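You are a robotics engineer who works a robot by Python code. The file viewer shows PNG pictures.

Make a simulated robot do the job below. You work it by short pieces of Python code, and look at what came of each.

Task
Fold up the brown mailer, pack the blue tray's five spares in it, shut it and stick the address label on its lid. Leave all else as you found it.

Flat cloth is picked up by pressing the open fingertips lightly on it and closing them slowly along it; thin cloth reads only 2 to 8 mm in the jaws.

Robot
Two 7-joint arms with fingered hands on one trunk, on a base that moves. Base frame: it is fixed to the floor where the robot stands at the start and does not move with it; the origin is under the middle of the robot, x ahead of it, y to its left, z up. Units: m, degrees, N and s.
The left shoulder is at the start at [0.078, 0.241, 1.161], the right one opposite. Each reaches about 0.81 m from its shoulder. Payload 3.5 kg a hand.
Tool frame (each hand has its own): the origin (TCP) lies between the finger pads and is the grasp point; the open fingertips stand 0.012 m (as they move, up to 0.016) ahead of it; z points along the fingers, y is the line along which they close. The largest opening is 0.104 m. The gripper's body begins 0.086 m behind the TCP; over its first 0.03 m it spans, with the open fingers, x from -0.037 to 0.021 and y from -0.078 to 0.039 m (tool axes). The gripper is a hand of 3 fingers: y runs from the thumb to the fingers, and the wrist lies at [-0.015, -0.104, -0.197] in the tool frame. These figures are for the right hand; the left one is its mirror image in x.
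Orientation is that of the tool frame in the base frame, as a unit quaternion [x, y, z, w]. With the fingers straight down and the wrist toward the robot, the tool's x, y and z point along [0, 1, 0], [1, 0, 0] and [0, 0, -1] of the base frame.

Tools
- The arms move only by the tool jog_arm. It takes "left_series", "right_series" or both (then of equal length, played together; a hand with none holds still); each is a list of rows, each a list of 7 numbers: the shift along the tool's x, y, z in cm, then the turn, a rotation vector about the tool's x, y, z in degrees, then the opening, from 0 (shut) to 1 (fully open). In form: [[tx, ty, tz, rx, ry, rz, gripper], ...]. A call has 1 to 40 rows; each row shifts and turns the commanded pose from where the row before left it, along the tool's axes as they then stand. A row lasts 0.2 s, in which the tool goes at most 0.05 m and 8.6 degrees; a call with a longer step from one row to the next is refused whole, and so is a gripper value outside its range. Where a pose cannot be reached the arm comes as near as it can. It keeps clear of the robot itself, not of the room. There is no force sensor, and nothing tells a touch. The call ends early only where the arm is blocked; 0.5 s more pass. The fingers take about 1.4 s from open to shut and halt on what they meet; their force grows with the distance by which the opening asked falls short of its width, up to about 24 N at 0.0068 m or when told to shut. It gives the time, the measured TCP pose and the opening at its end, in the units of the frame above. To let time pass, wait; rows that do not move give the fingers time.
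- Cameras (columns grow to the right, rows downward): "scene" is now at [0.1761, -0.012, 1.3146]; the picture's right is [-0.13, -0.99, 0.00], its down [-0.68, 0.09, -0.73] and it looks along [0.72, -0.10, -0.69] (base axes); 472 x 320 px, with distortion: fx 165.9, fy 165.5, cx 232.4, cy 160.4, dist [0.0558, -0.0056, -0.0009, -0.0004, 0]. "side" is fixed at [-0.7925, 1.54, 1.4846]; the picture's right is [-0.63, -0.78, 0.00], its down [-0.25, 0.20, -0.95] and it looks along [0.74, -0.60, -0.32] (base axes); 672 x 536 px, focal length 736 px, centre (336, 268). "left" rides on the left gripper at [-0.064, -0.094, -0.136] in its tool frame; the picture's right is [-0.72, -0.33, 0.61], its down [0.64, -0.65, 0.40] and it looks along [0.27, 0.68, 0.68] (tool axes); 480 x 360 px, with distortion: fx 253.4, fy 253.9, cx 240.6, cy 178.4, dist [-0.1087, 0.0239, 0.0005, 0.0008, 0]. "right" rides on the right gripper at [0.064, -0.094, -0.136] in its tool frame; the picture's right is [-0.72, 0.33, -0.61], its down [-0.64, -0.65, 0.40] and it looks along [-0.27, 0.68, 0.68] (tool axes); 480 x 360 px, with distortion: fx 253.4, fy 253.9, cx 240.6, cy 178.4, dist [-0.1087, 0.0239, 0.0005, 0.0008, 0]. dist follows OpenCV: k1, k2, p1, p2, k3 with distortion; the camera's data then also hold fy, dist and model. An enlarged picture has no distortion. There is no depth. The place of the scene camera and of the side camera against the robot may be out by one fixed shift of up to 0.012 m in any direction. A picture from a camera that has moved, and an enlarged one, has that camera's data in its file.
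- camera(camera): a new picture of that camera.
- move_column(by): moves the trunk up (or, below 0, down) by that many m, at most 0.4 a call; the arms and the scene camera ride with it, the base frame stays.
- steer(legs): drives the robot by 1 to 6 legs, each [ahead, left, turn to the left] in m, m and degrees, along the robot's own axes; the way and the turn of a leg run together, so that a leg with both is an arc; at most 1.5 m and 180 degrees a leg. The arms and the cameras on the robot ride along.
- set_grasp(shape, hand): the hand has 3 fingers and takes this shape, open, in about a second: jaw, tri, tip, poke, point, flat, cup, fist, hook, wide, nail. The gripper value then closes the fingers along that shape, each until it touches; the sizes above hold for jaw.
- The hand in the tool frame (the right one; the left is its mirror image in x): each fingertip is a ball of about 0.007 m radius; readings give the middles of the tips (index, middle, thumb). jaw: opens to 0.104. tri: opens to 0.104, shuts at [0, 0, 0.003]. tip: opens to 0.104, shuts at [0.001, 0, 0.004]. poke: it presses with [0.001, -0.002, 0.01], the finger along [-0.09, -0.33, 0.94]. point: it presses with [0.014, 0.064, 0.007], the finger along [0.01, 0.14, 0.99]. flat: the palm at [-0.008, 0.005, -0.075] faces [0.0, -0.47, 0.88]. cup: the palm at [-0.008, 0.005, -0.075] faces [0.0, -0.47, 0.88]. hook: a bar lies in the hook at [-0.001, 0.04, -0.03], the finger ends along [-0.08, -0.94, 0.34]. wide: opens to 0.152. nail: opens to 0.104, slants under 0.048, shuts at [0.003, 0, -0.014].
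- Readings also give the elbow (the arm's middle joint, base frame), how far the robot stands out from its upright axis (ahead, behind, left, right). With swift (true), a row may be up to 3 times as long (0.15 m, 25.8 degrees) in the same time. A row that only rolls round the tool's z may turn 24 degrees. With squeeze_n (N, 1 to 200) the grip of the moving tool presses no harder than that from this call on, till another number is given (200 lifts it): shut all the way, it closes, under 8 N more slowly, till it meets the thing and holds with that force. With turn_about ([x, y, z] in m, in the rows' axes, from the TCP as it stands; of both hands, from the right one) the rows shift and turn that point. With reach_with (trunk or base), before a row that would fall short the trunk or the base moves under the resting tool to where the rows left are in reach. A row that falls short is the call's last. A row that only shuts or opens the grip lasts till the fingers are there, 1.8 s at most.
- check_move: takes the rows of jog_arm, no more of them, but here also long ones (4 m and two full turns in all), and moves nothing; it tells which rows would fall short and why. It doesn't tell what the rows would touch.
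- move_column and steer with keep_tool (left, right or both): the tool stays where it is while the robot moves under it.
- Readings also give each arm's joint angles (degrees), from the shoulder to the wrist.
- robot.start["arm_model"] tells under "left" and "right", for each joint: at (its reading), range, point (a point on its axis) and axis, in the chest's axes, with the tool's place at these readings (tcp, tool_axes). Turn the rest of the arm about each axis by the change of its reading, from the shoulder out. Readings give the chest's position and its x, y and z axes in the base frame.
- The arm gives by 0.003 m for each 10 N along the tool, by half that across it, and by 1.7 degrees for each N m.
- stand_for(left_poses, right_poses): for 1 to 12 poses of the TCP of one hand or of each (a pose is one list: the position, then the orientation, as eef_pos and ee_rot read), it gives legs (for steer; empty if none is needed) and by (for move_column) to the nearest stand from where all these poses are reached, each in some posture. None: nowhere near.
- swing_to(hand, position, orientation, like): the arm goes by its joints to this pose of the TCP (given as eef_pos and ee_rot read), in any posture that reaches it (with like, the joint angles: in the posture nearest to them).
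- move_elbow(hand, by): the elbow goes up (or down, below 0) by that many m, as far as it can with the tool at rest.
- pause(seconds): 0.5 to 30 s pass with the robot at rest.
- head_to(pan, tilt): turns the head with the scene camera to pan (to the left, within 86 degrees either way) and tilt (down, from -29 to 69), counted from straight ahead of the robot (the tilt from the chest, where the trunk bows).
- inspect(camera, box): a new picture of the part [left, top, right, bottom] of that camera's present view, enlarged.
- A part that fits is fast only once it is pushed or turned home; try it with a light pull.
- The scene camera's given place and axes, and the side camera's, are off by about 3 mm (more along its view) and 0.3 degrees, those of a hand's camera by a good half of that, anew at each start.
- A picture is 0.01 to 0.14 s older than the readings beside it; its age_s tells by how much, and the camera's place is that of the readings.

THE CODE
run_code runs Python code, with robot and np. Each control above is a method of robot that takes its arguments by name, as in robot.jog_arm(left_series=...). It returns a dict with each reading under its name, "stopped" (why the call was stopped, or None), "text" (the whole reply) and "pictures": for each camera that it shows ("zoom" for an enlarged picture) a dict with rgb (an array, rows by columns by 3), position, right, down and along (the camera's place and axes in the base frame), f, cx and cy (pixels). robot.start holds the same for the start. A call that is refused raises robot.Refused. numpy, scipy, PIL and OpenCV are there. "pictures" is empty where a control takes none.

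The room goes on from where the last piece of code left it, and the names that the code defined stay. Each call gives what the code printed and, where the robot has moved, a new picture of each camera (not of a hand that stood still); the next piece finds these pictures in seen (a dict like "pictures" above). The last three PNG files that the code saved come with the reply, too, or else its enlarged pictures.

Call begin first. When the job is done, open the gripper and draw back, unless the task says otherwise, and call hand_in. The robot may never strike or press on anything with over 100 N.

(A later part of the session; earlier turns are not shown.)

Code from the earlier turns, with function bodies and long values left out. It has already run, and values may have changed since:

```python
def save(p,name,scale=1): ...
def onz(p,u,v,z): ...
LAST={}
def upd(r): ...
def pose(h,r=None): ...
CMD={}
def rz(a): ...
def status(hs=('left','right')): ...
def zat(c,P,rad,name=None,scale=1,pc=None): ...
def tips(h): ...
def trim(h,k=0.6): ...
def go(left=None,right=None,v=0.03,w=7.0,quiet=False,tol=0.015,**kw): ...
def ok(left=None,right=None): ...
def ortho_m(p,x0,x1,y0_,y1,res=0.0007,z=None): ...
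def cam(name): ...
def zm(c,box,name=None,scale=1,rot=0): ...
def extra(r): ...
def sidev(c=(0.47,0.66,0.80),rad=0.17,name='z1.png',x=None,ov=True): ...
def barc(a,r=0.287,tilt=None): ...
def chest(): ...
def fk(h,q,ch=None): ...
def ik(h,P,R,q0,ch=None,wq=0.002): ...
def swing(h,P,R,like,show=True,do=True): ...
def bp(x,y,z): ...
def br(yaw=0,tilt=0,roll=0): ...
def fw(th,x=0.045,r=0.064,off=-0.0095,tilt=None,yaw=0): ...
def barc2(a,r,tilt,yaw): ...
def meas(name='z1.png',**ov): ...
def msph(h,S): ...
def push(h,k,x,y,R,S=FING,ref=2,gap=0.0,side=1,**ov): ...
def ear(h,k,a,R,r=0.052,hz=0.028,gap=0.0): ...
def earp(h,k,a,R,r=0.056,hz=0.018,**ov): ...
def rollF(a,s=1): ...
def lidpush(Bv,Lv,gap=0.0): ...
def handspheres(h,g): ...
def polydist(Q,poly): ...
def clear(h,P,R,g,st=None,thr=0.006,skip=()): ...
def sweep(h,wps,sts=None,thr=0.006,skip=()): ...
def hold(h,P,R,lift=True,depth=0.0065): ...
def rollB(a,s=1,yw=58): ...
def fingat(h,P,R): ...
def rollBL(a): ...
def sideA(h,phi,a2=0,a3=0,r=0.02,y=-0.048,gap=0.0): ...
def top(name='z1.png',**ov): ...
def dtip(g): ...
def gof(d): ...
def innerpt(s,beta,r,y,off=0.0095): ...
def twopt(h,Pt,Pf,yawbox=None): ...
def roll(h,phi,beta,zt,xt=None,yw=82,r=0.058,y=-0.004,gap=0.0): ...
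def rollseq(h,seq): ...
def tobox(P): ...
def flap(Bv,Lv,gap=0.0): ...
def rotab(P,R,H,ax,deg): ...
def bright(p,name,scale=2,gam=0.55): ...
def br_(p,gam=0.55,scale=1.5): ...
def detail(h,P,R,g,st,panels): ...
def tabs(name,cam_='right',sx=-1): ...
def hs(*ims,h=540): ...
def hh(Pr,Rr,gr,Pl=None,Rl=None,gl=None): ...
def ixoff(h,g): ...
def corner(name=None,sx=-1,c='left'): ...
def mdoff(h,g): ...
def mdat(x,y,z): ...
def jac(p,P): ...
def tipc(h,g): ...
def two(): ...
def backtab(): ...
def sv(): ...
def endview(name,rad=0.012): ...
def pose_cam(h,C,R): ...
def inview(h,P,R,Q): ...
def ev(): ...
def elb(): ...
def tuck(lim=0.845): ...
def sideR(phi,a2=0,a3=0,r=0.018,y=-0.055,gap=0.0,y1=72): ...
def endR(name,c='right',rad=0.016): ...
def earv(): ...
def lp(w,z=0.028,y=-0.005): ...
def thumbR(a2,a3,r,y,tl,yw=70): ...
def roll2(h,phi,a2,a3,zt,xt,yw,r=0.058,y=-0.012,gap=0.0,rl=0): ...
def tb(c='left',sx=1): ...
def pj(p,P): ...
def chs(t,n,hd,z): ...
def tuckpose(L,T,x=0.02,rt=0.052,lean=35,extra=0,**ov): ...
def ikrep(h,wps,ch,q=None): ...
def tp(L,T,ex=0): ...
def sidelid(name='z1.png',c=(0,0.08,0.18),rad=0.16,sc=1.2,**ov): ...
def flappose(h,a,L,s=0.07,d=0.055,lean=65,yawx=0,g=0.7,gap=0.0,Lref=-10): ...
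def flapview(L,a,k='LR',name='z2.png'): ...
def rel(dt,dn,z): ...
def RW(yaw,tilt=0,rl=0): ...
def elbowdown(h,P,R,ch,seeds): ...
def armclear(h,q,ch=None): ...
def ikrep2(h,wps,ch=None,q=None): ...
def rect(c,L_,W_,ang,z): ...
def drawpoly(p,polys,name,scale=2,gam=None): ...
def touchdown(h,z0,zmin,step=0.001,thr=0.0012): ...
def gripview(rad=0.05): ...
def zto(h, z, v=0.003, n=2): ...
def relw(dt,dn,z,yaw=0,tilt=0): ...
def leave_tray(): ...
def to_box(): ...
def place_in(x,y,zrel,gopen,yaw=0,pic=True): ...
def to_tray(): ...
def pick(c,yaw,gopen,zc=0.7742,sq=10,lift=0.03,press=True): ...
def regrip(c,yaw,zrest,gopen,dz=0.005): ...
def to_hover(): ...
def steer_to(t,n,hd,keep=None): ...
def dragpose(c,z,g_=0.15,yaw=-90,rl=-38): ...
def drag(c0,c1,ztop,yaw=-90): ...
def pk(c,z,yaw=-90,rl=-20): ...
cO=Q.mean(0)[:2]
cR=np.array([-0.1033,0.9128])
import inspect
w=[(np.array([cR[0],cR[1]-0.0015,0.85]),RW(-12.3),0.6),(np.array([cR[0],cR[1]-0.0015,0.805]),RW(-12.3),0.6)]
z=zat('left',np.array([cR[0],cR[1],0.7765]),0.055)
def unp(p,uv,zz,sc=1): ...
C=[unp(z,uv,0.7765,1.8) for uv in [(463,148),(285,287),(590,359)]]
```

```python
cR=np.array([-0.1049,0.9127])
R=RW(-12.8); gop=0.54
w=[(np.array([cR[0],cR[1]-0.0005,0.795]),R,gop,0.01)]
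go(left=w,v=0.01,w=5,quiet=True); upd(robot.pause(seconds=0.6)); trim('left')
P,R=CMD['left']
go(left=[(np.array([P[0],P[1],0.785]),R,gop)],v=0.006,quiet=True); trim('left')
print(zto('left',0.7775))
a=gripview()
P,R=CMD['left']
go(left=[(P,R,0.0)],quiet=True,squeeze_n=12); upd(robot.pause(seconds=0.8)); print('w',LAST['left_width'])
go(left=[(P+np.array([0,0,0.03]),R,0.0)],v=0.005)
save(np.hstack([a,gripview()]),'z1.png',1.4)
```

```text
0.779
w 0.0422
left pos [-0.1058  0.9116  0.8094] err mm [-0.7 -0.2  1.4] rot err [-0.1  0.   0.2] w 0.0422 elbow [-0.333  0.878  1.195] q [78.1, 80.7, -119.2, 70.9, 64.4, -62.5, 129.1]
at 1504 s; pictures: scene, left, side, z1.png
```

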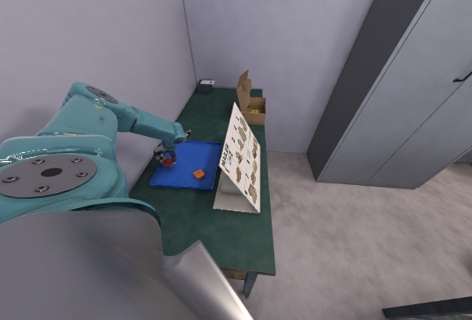

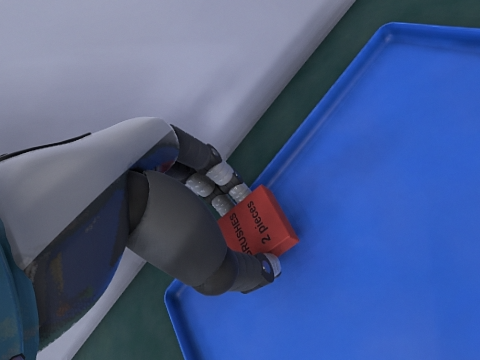

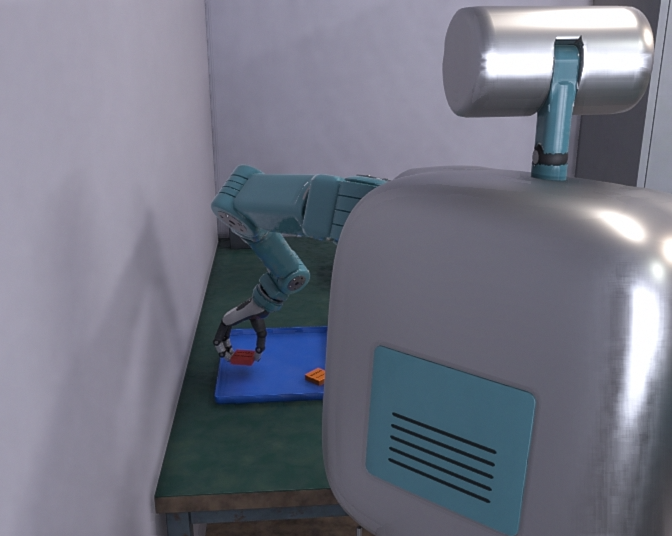

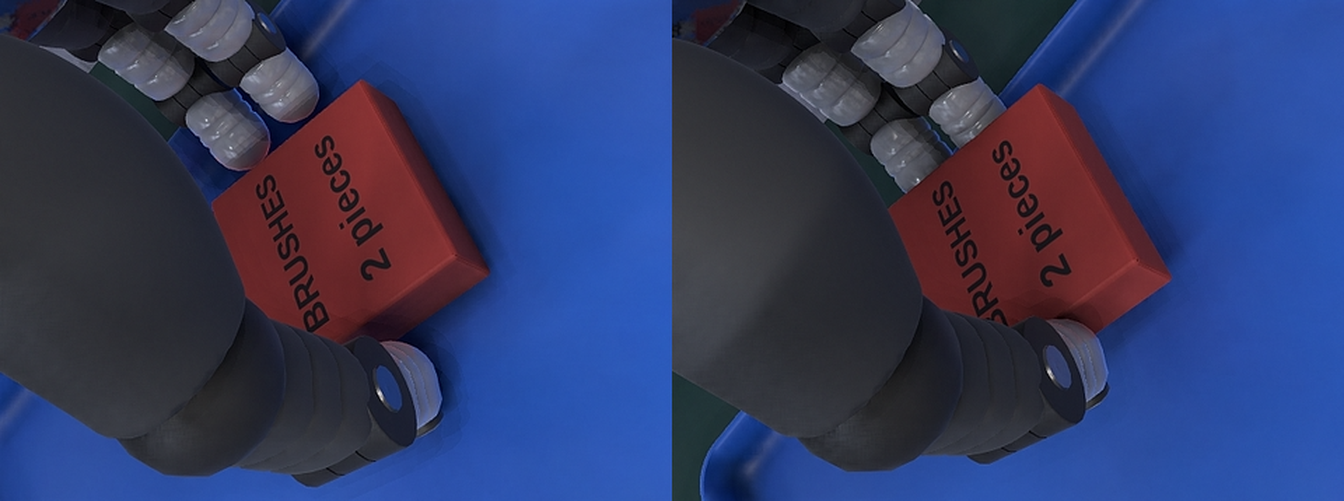

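```python
to_hover(); leave_tray(); print('w',LAST['left_width'])
to_box()
status()
for yaw in (0,-10,-20):
    Rb=br(yaw,0,0)
    w=[(bp(-0.12,-0.06,0.135),br(0,0,0),0.0),(bp(0.065,-0.05,0.12),Rb,0.0),(bp(0.065,-0.004,0.112),Rb,0.0),(bp(0.065,-0.004,0.019),Rb,0.0)]
    print(yaw,ok(left=w)); sweep('left',w,thr=0.03)
```

```text
sweep left {}
{}
left pos [-0.1097  0.8311  0.8696] err mm [ 0.3  1.1 -0.4] rot err [ 0.1 -0.1  0.3] w 0.0421 elbow [-0.388  0.936  1.223] q [82.1, 96.9, -110.6, 99.9, 39.9, -55.5, 102.8]
base [  -1.118     0.5567 -132.    ] None []
base [  -1.1134    0.4402 -131.9   ] None []
left pos [-0.7063  0.2792  0.9176] err mm [1.8 1.2 2.6] rot err [-0.1  0.2 -0.3] w 0.0401 elbow [-0.611  0.587  1.183] q [84.3, 47.5, -105.0, 133.2, 30.0, -78.3, 93.6]
w 0.0401
base [  -1.1117    0.3985 -132.    ] None []
base [-1.1116  0.399  -1.6   ] None []
base [-1.0488  0.0461 -0.2   ] None []
w 0.0395
base [-0.3496  0.0488  0.7   ] None []
base [-0.1017  0.0312  0.2   ] None []
base [0.3708 0.0384 1.    ] None []
w 0.0391
left pos [0.2141 0.4442 0.9178] err mm [ 0.1 -0.1  0. ] rot err [ 0.  -0.1  0. ] w 0.0391 elbow [-0.071  0.309  1.182] q [84.3, 47.5, -105.0, 133.2, 30.0, -78.3, 93.6]
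right pos [0.7288 0.4142 0.9209] err mm [0.1 0.1 0.1] rot err [0. 0. 0.] w 0.0739 elbow [0.772 0.056 0.981] q [-10.0, 29.8, 22.9, 134.9, 38.9, -82.6, 2.0]
0 True
sweep left {'F': (28.8, 'th0', 31), 'LR': (16.2, 'palm', 40), 'R2': (27.9, 'ix2', 46), 'R3': (27.9, 'ix2', 46), 'base': (4.0, 'ix0', 46), 'table': (7.5, 'ix0', 46)}
-10 True
sweep left {'F': (28.9, 'th0', 31), 'LR': (13.1, 'palm', 40), 'R2': (23.4, 'ix2', 46), 'R3': (23.4, 'ix2', 46), 'BR': (27.9, 'ix2', 46), 'base': (4.0, 'ix0', 46), 'table': (7.5, 'ix0', 46), 'R1': (29.9, 'ix2', 46)}
-20 True
sweep left {'F': (29.0, 'th0', 31), 'LR': (10.9, 'palm', 40), 'R2': (19.3, 'ix2', 46), 'R3': (19.3, 'ix2', 46), 'BR': (23.8, 'ix2', 46), 'R1': (25.8, 'ix2', 46), 'base': (4.0, 'ix0', 46), 'table': (7.5, 'ix0', 46)}
at 1537 s; pictures: scene, right, left, side
```

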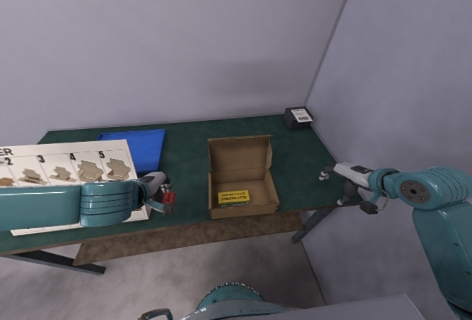

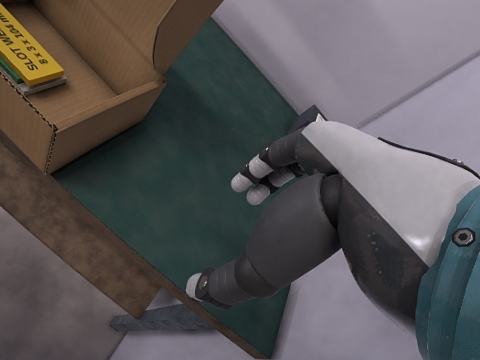

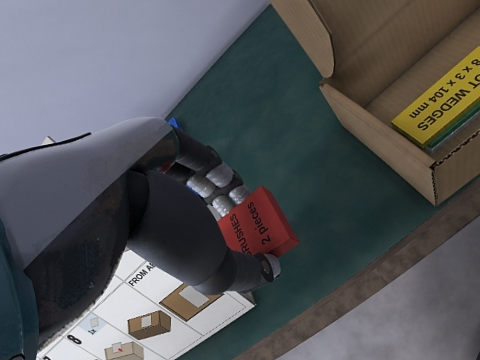

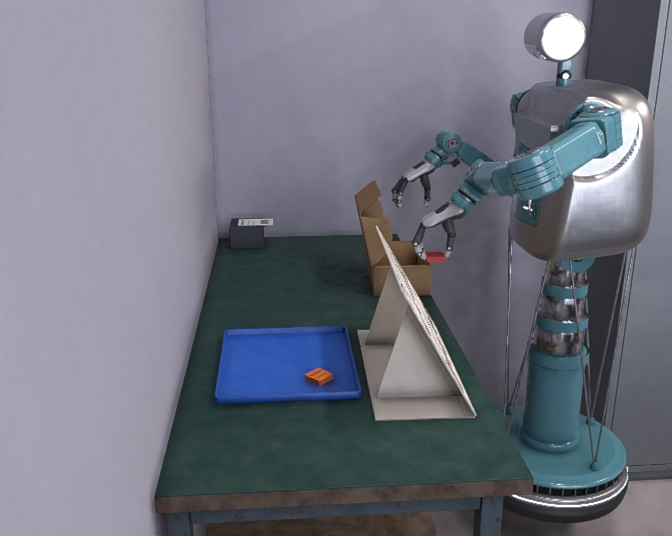

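```python
g0=gripview()
place_in(0.066,-0.004,0.0195,0.56,yaw=0)
save(g0,'z2.png',1.4)
```

```text
z 0.7797
w 0.0581
left pos [0.2153 0.4457 0.9181] err mm [1.2 0.  3.1] rot err [ 0.2 -0.2  0.2] w 0.0583 elbow [-0.077  0.284  1.125] q [66.4, 48.1, -85.5, 133.4, 26.7, -85.2, 83.1]
at 1552 s; pictures: scene, left, side, z3.png, z1.png, z2.png
```

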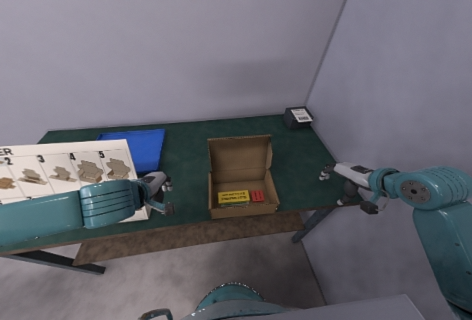

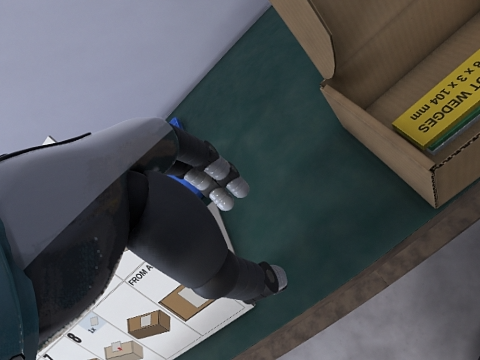

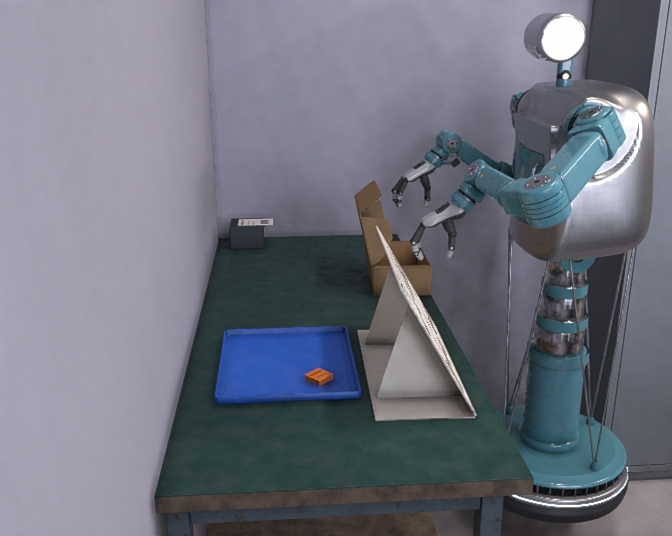

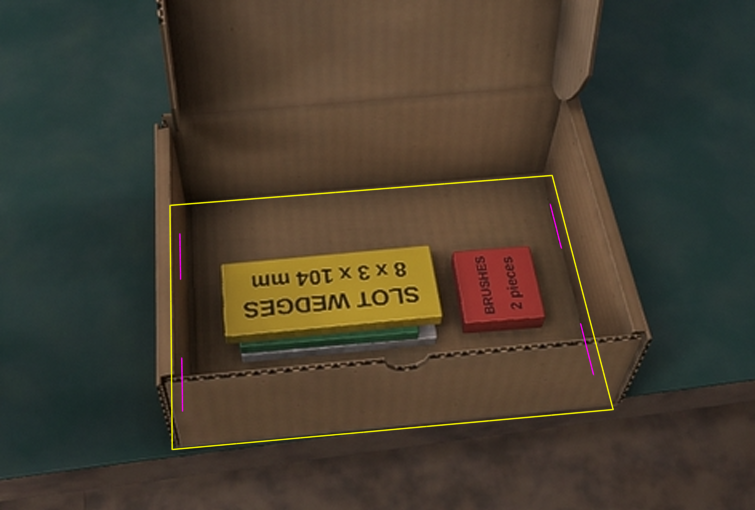

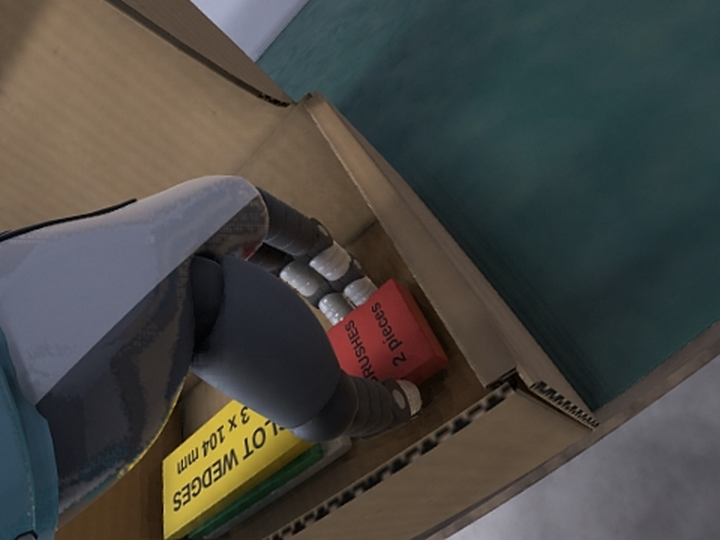

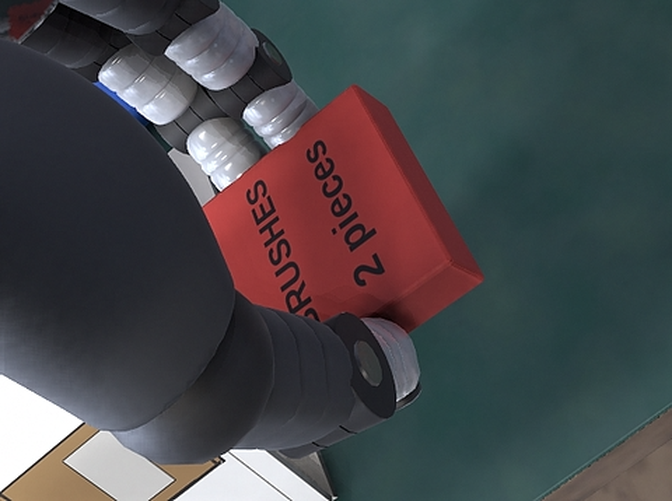

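```python
to_tray()
for yaw in (-45.5,-135.7):
    print(yaw)
    w=[(np.array([-0.125,0.79,0.85]),RW((yaw-60)/2),0.53),(np.array([cO[0],cO[1],0.825]),RW(yaw),0.53),(np.array([cO[0],cO[1],0.778]),RW(yaw),0.53)]
    ikrep2('left',w); print(ok(left=w)); sweep('left',w,thr=0.08)
```

```text
base [-0.1058  0.0283 -0.1   ] None []
base [-0.3477  0.0412  0.    ] None []
base [-1.052   0.0422 -0.1   ] None []
base [-1.1114  0.4015 -0.2   ] None []
base [  -1.1149    0.4018 -132.3   ] None []
base [  -1.1142    0.4377 -132.    ] None []
left pos [-0.4412  0.7109  0.8668] err mm [-1.2  0.9 -3.2] rot err [-0.1 -0.1 -0. ] w 0.0744 elbow [-0.738  0.822  1.191] q [117.4, 102.9, -138.2, 100.5, 37.7, -60.1, 94.4]
base [  -1.1163    0.5571 -132.    ] None []
base [  -0.7863    0.5626 -132.2   ] None []
left pos [-0.1131  0.8371  0.8678] err mm [ 0.3 -0.   0.3] rot err [-0.1 -0.1  0. ] w 0.0744 elbow [-0.411  0.952  1.191] q [117.3, 102.8, -138.1, 100.5, 37.7, -60.0, 94.5]
-45.5
   [ 113   90 -143  102   40  -65  116] 0.0008 elb [-0.362  0.912  1.212] wr [-0.217  0.739  1.047] sign,wall (np.float64(0.088), np.float64(0.063))
   [ 104   78 -143  102   44  -67  134] 0.0006 elb [-0.326  0.865  1.218] wr [-0.226  0.692  1.022] sign,wall (np.float64(0.039), np.float64(0.11))
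   [  94   70 -143   94   44  -60  142] 0.0003 elb [-0.309  0.833  1.203] wr [-0.226  0.692  0.975] sign,wall (np.float64(0.052), np.float64(0.142))
True
sweep left {'sign': (25.5, 'cam', 10), 'table': (7.4, 'md0', 15)}
-135.7
   [ 109  104 -135  101   41  -33   63] 0.0017 elb [-0.418  0.957  1.198] wr [-0.226  0.819  1.047] sign,wall (np.float64(0.167), np.float64(0.018))
   [ 115   99 -147   90  109  -16  -30] 0.0164 elb [-0.398  0.942  1.196] wr [-0.203  0.839  1.022] sign,wall (np.float64(0.186), np.float64(0.033))
   [ 14  87 -59  82 164  -8 -79] 0.0668 elb [-0.366  0.913  1.191] wr [-0.203  0.839  0.976] sign,wall (np.float64(0.191), np.float64(0.062))
True
sweep left {'table': (7.4, 'md0', 24)}
at 1584 s; pictures: scene, right, left, side
```

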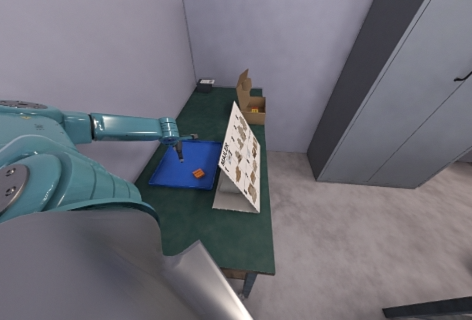

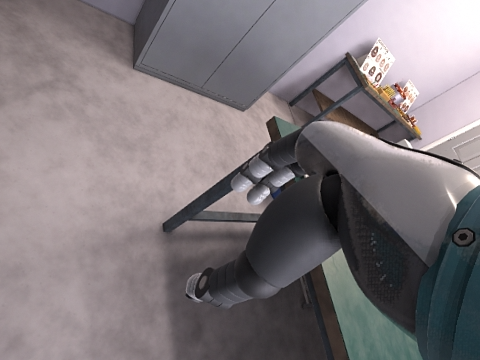

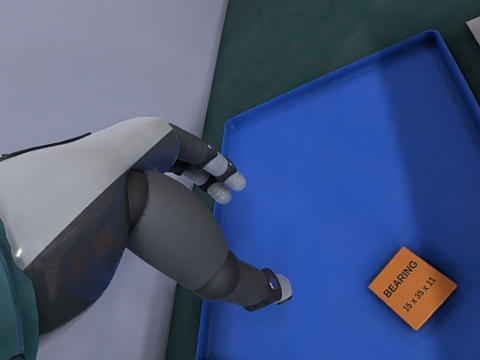

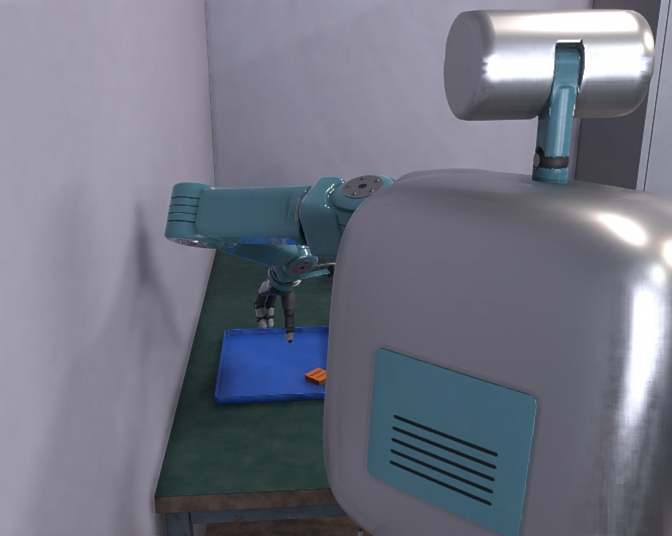

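```python
for yaw,tl,rl in [(-45.5,0,0),(-50,0,0),(-50,-4,8),(-50,-4,-8),(-55,-4,8),(-55,-4,-8)]:
    R=RW(yaw,tl,rl)
    w=[(np.array([-0.125,0.80,0.81]),R,0.6),(np.array([cO[0],cO[1],0.80]),R,0.6),(np.array([cO[0],cO[1],0.778]),R,0.6)]
    print(yaw,tl,rl,ok(left=w)); ikrep2('left',w[1:]);  sweep('left',w,thr=0.1)
```

```text
-45.5 0 0 True
   [  96   75 -138   98   43  -64  137] 0.0013 elb [-0.319  0.853  1.207] wr [-0.226  0.692  0.997] sign,wall (np.float64(0.043), np.float64(0.122))
   [  91   72 -138   94   43  -61  140] 0.0001 elb [-0.312  0.838  1.198] wr [-0.226  0.692  0.975] sign,wall (np.float64(0.052), np.float64(0.137))
sweep left {'table': (7.3, 'md0', 14), 'sign': (31.4, 'wrist', 11)}
-50 0 0 True
   [  96   77 -139   99   40  -62  135] 0.0013 elb [-0.322  0.859  1.208] wr [-0.231  0.699  0.997] sign,wall (np.float64(0.05), np.float64(0.116))
   [  92   73 -139   96   39  -59  138] 0.0002 elb [-0.314  0.844  1.2  ] wr [-0.231  0.699  0.975] sign,wall (np.float64(0.058), np.float64(0.131))
sweep left {'table': (7.3, 'md0', 14), 'sign': (37.9, 'wrist', 11)}
-50 -4 8 True
   [  97   73 -138   93   53  -63  122] 0.001 elb [-0.313  0.842  1.209] wr [-0.202  0.687  1.004] sign,wall (np.float64(0.036), np.float64(0.133))
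   [  93   70 -138   90   53  -60  124] 0.0001 elb [-0.307  0.828  1.2  ] wr [-0.202  0.687  0.982] sign,wall (np.float64(0.044), np.float64(0.147))
sweep left {'table': (4.7, 'ix0', 14), 'sign': (24.4, 'wrist', 11)}
-50 -4 -8 True
   [  99   82 -141  101   35  -54  138] 0.0015 elb [-0.339  0.884  1.21 ] wr [-0.238  0.728  1.   ] sign,wall (np.float64(0.078), np.float64(0.091))
   [  94   78 -142   97   34  -51  144] 0.0002 elb [-0.328  0.867  1.204] wr [-0.238  0.728  0.978] sign,wall (np.float64(0.084), np.float64(0.108))
sweep left {'table': (3.2, 'md0', 14), 'sign': (52.4, 'cam', 11)}
-55 -4 8 True
   [  98   74 -139   95   49  -61  119] 0.0009 elb [-0.316  0.848  1.21 ] wr [-0.208  0.692  1.004] sign,wall (np.float64(0.042), np.float64(0.127))
   [  93   71 -139   91   49  -58  122] 0.0001 elb [-0.309  0.834  1.202] wr [-0.208  0.692  0.982] sign,wall (np.float64(0.049), np.float64(0.141))
sweep left {'table': (4.7, 'ix0', 14), 'sign': (29.8, 'wrist', 11)}
-55 -4 -8 True
   [ 100   84 -143  101   32  -51  135] 0.0015 elb [-0.344  0.89   1.21 ] wr [-0.24   0.737  1.   ] sign,wall (np.float64(0.086), np.float64(0.085))
   [  95   79 -143   98   31  -48  141] 0.0003 elb [-0.331  0.873  1.205] wr [-0.24   0.737  0.978] sign,wall (np.float64(0.092), np.float64(0.102))
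sweep left {'table': (3.2, 'md0', 14), 'sign': (55.7, 'cam', 11)}
at 1584 s; pictures: scene, side
```

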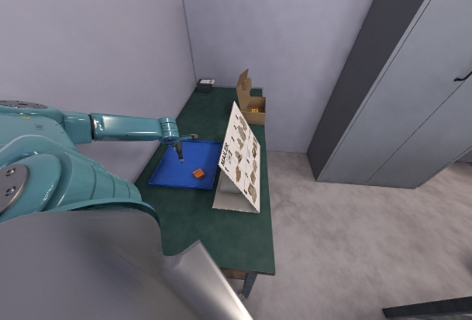

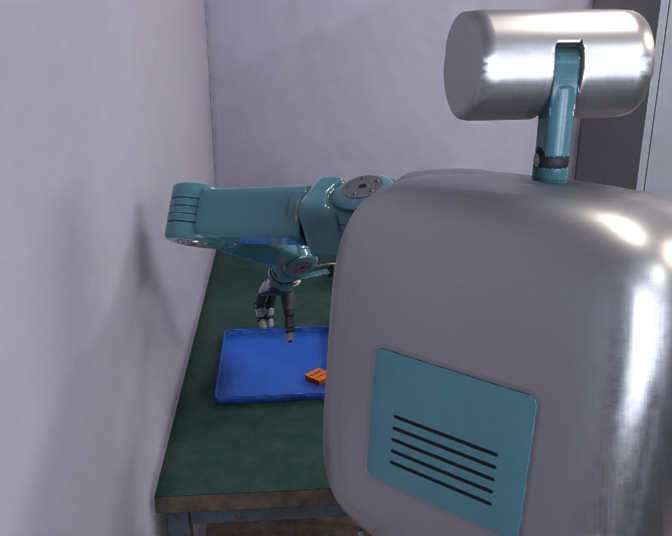

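```python
R=RW(-48,0,-4); gop=0.56
w=[(np.array([-0.125,0.805,0.81]),R,gop),(np.array([cO[0],cO[1],0.797]),R,gop,0.012)]
sweep('left',w,thr=0.1); assert ok(left=w)
go(left=w,v=0.02,w=5); upd(robot.pause(seconds=0.5)); trim('left')
z=zat('left',np.array([cO[0],cO[1],0.7745]),0.055)
drawpoly(z,[rect(cO,0.043,0.0405,44.3,0.7745)],'z1.png',1.8)
zat('side',np.array([-0.2,0.65,0.92]),0.2,'z2.png',1.3);
```

```text
sweep left {'table': (25.6, 'md0', 12), 'sign': (44.3, 'cam', 12)}
left pos [-0.1421  0.7543  0.797 ] err mm [-1. -0.  0.] rot err [ 0.1 -0.2 -0.2] w 0.0601 elbow [-0.334  0.875  1.198] q [85.5, 79.8, -126.8, 100.6, 35.1, -62.9, 137.9]
at 1587 s; pictures: scene, left, side, z1.png, z2.png
```

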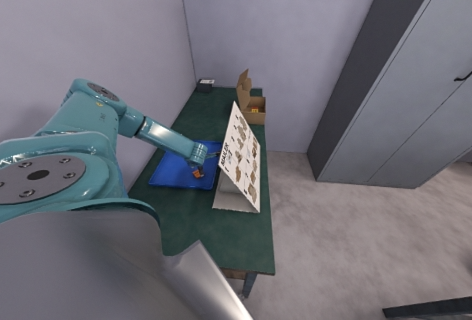

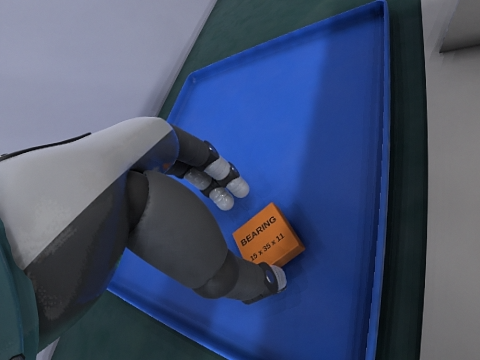

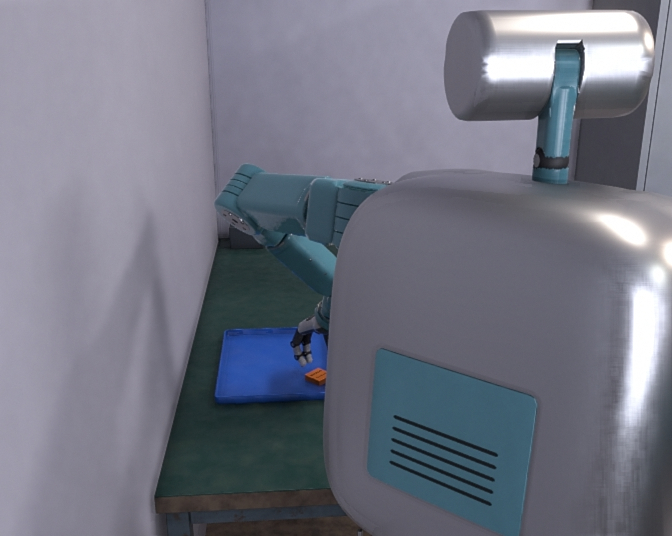

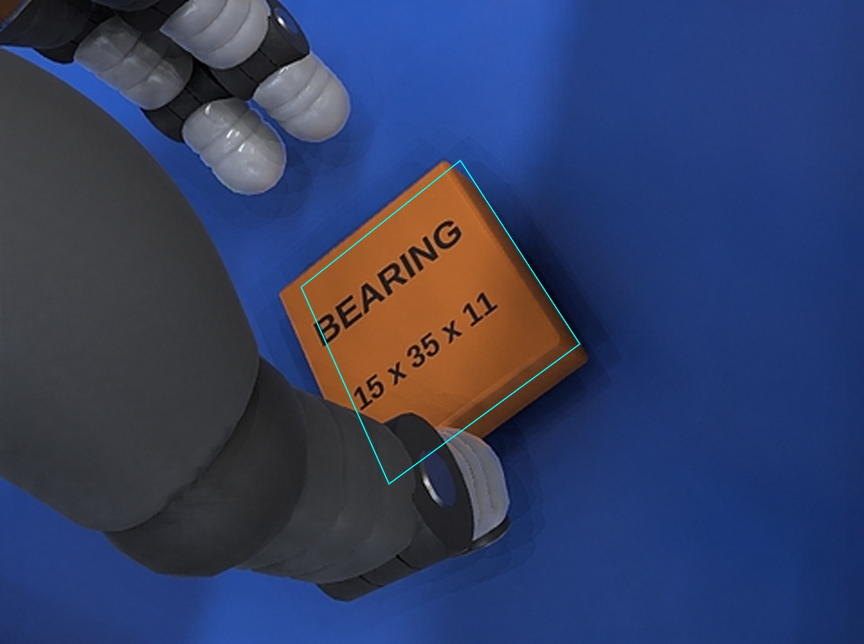

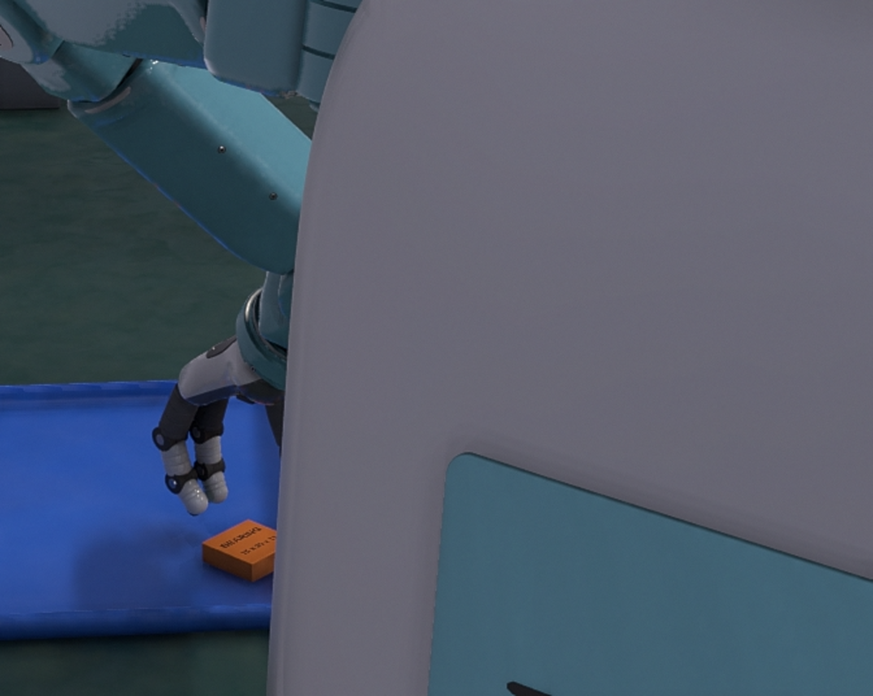

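```python
C=[unp(z,uv,0.776,1.8) for uv in [(444,161),(279,293),(562,343)]]
c=(C[1]+C[2])/2; print(c,np.linalg.norm(C[0]-C[1]),np.linalg.norm(C[0]-C[2]))
assert np.linalg.norm(c[:2]-cO)<0.006
cO=c[:2].copy()
R=RW(-48,0,-4)
go(left=[(np.array([cO[0],cO[1],0.787]),R,gop)],v=0.006,quiet=True); trim('left')
print(zto('left',0.778))
a=gripview()
P,R=CMD['left']
go(left=[(P,R,0.0)],quiet=True,squeeze_n=12); upd(robot.pause(seconds=0.8)); print('w',LAST['left_width'],pose('left')[0])
go(left=[(P+np.array([0,0,0.018]),R,0.0)],v=0.005)
save(np.hstack([a,gripview()]),'z1.png',1.4)
```

```text
[-0.1426  0.7572  0.776 ] 0.042262218987569614 0.04292483814651657
0.7774
w 0.0358 [-0.1425  0.7564  0.7776]
left pos [-0.1437  0.7555  0.7953] err mm [-1.3 -1.2 -0.4] rot err [-0.   0.1 -0. ] w 0.0358 elbow [-0.336  0.876  1.193] q [78.7, 80.3, -119.7, 100.0, 34.9, -62.9, 136.7]
at 1593 s; pictures: scene, left, side, z1.png
```

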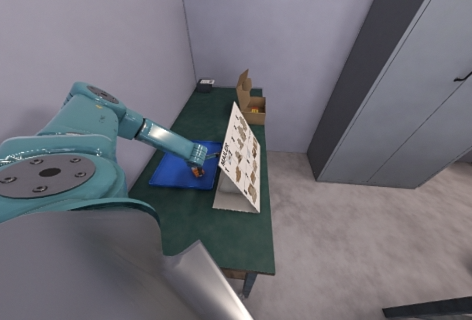

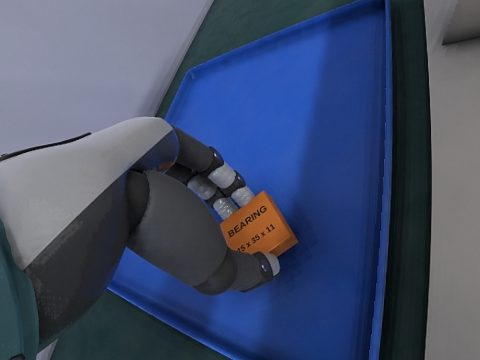

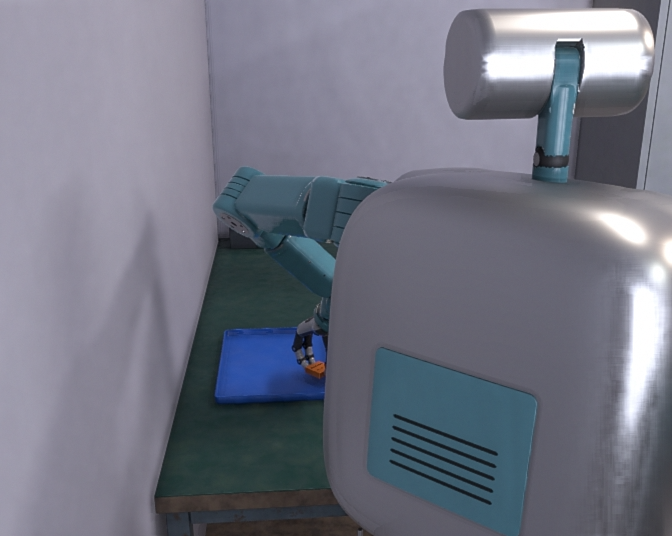

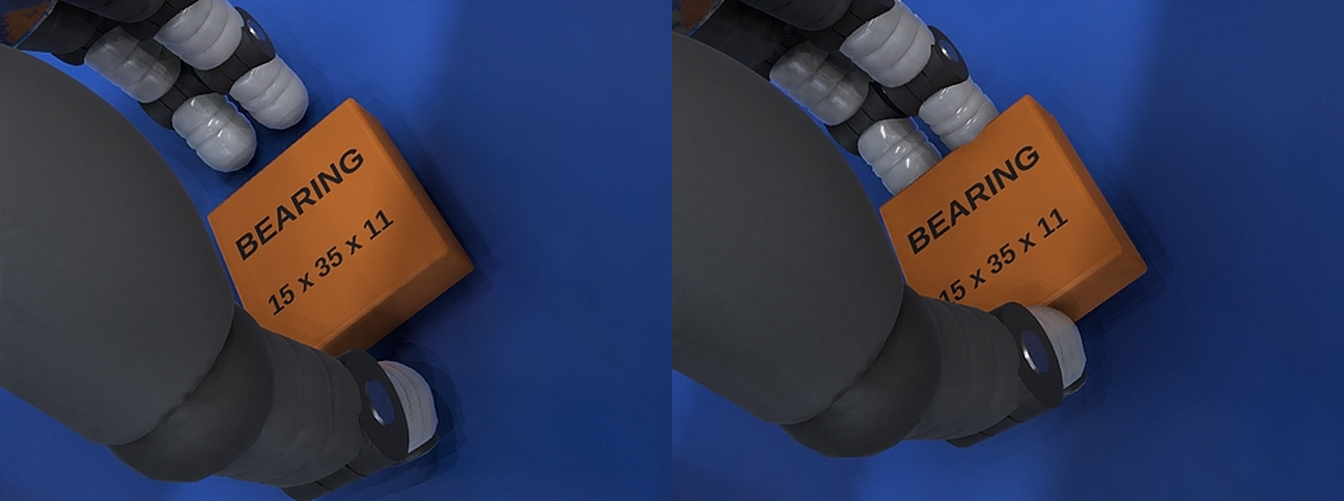

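```python
P,R=CMD['left']
w=[(np.array([-0.125,0.805,0.812]),R,0.0)]
assert ok(left=w); go(left=w,v=0.015,quiet=True)
to_hover()
ps=cam('scene'); zat('scene',np.array([-0.07,0.82,0.765]),0.2,'z2.png',1.5)
leave_tray(); print('w',LAST['left_width'])
to_box()
status()
save(gripview(),'z1.png',1.3)
Rb=br(0,0,0)
w=[(bp(-0.12,-0.06,0.135),br(0,0,0),0.0),(bp(0.065,-0.05,0.12),Rb,0.0),(bp(0.065,-0.004,0.112),Rb,0.0),(bp(0.065,-0.004,0.03),Rb,0.0)]
print(ok(left=w)); sweep('left',w,thr=0.03)
```

```text
sweep left {}
{}
left pos [-0.1104  0.8293  0.8707] err mm [-0.4 -0.7  0.7] rot err [-0.2  0.2 -0.4] w 0.0352 elbow [-0.391  0.937  1.219] q [83.9, 97.9, -110.6, 100.7, 40.8, -56.0, 100.8]
base [  -1.1117    0.5554 -131.7   ] None []
base [  -1.1167    0.441  -131.6   ] None []
left pos [-0.708   0.2829  0.9187] err mm [2.5 1.9 3.7] rot err [-0.5  0.   0.3] w 0.0354 elbow [-0.615  0.59   1.186] q [85.4, 48.4, -106.4, 134.4, 29.4, -78.2, 95.0]
w 0.0354
base [  -1.115     0.3997 -131.9   ] None []
base [-1.1127  0.3957 -1.1   ] None []
base [-1.0535  0.048  -0.1   ] None []
w 0.0338
base [-0.3511  0.0424  0.1   ] None []
base [-0.0968  0.0311  0.3   ] None []
base [0.3785 0.0374 0.8   ] None []
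w 0.0343
left pos [0.2144 0.4407 0.9204] err mm [2.2 0.3 1.5] rot err [0. 0. 0.] w 0.0348 elbow [-0.075  0.304  1.183] q [85.3, 48.3, -106.3, 134.2, 29.4, -78.2, 95.0]
right pos [0.7314 0.4098 0.92  ] err mm [ 0.5  0.3 -1. ] rot err [0. 0. 0.] w 0.0739 elbow [0.775 0.049 0.977] q [-10.0, 29.6, 23.0, 134.9, 38.9, -82.8, 1.9]
True
sweep left {'F': (28.8, 'th0', 31), 'LR': (16.1, 'palm', 40), 'R2': (28.4, 'ix2', 45), 'R3': (28.4, 'ix2', 45), 'base': (15.0, 'ix0', 45), 'table': (18.5, 'ix0', 45)}
at 1625 s; pictures: scene, right, left, side, z2.png, z1.png
```

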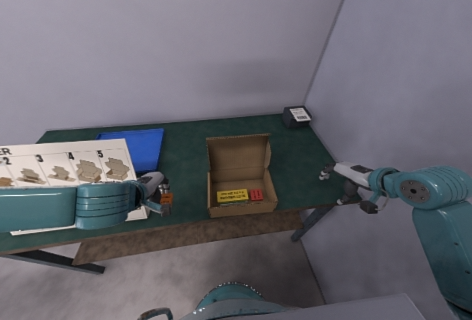

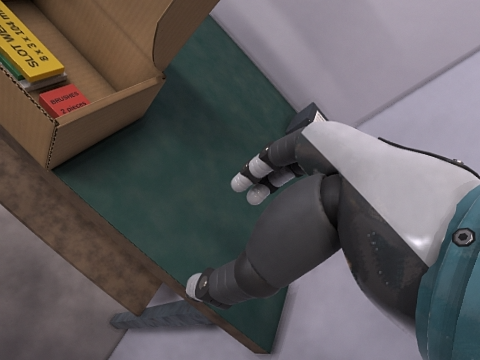

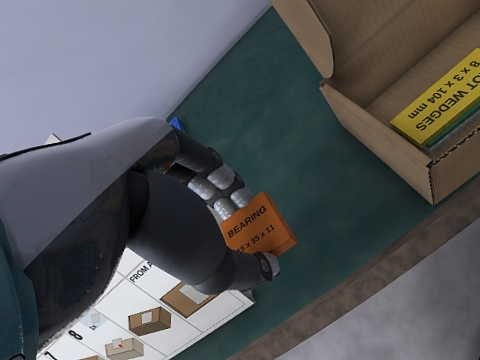

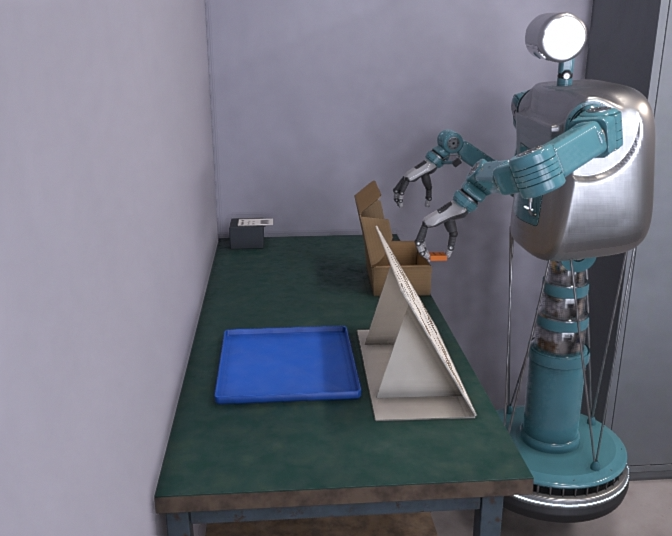

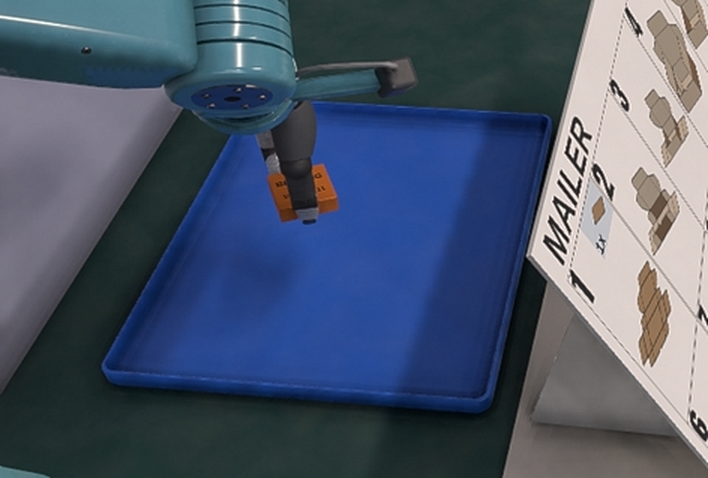

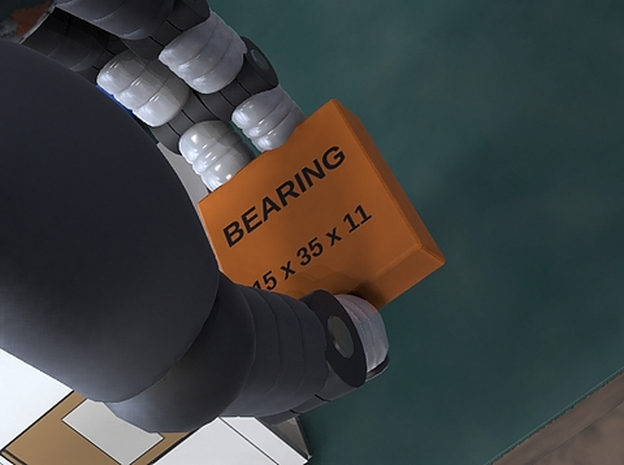

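```python
place_in(0.066,-0.004,0.033,0.52,yaw=0)
```

```text
z 0.7924
w 0.0537
left pos [0.2227 0.4456 0.9154] err mm [-0.6  0.4  0.4] rot err [-0.2  0.2  0.2] w 0.0537 elbow [-0.071  0.287  1.124] q [67.1, 47.0, -86.1, 132.2, 27.2, -85.5, 83.2]
at 1641 s; pictures: scene, left, side, z3.png, z1.png
```

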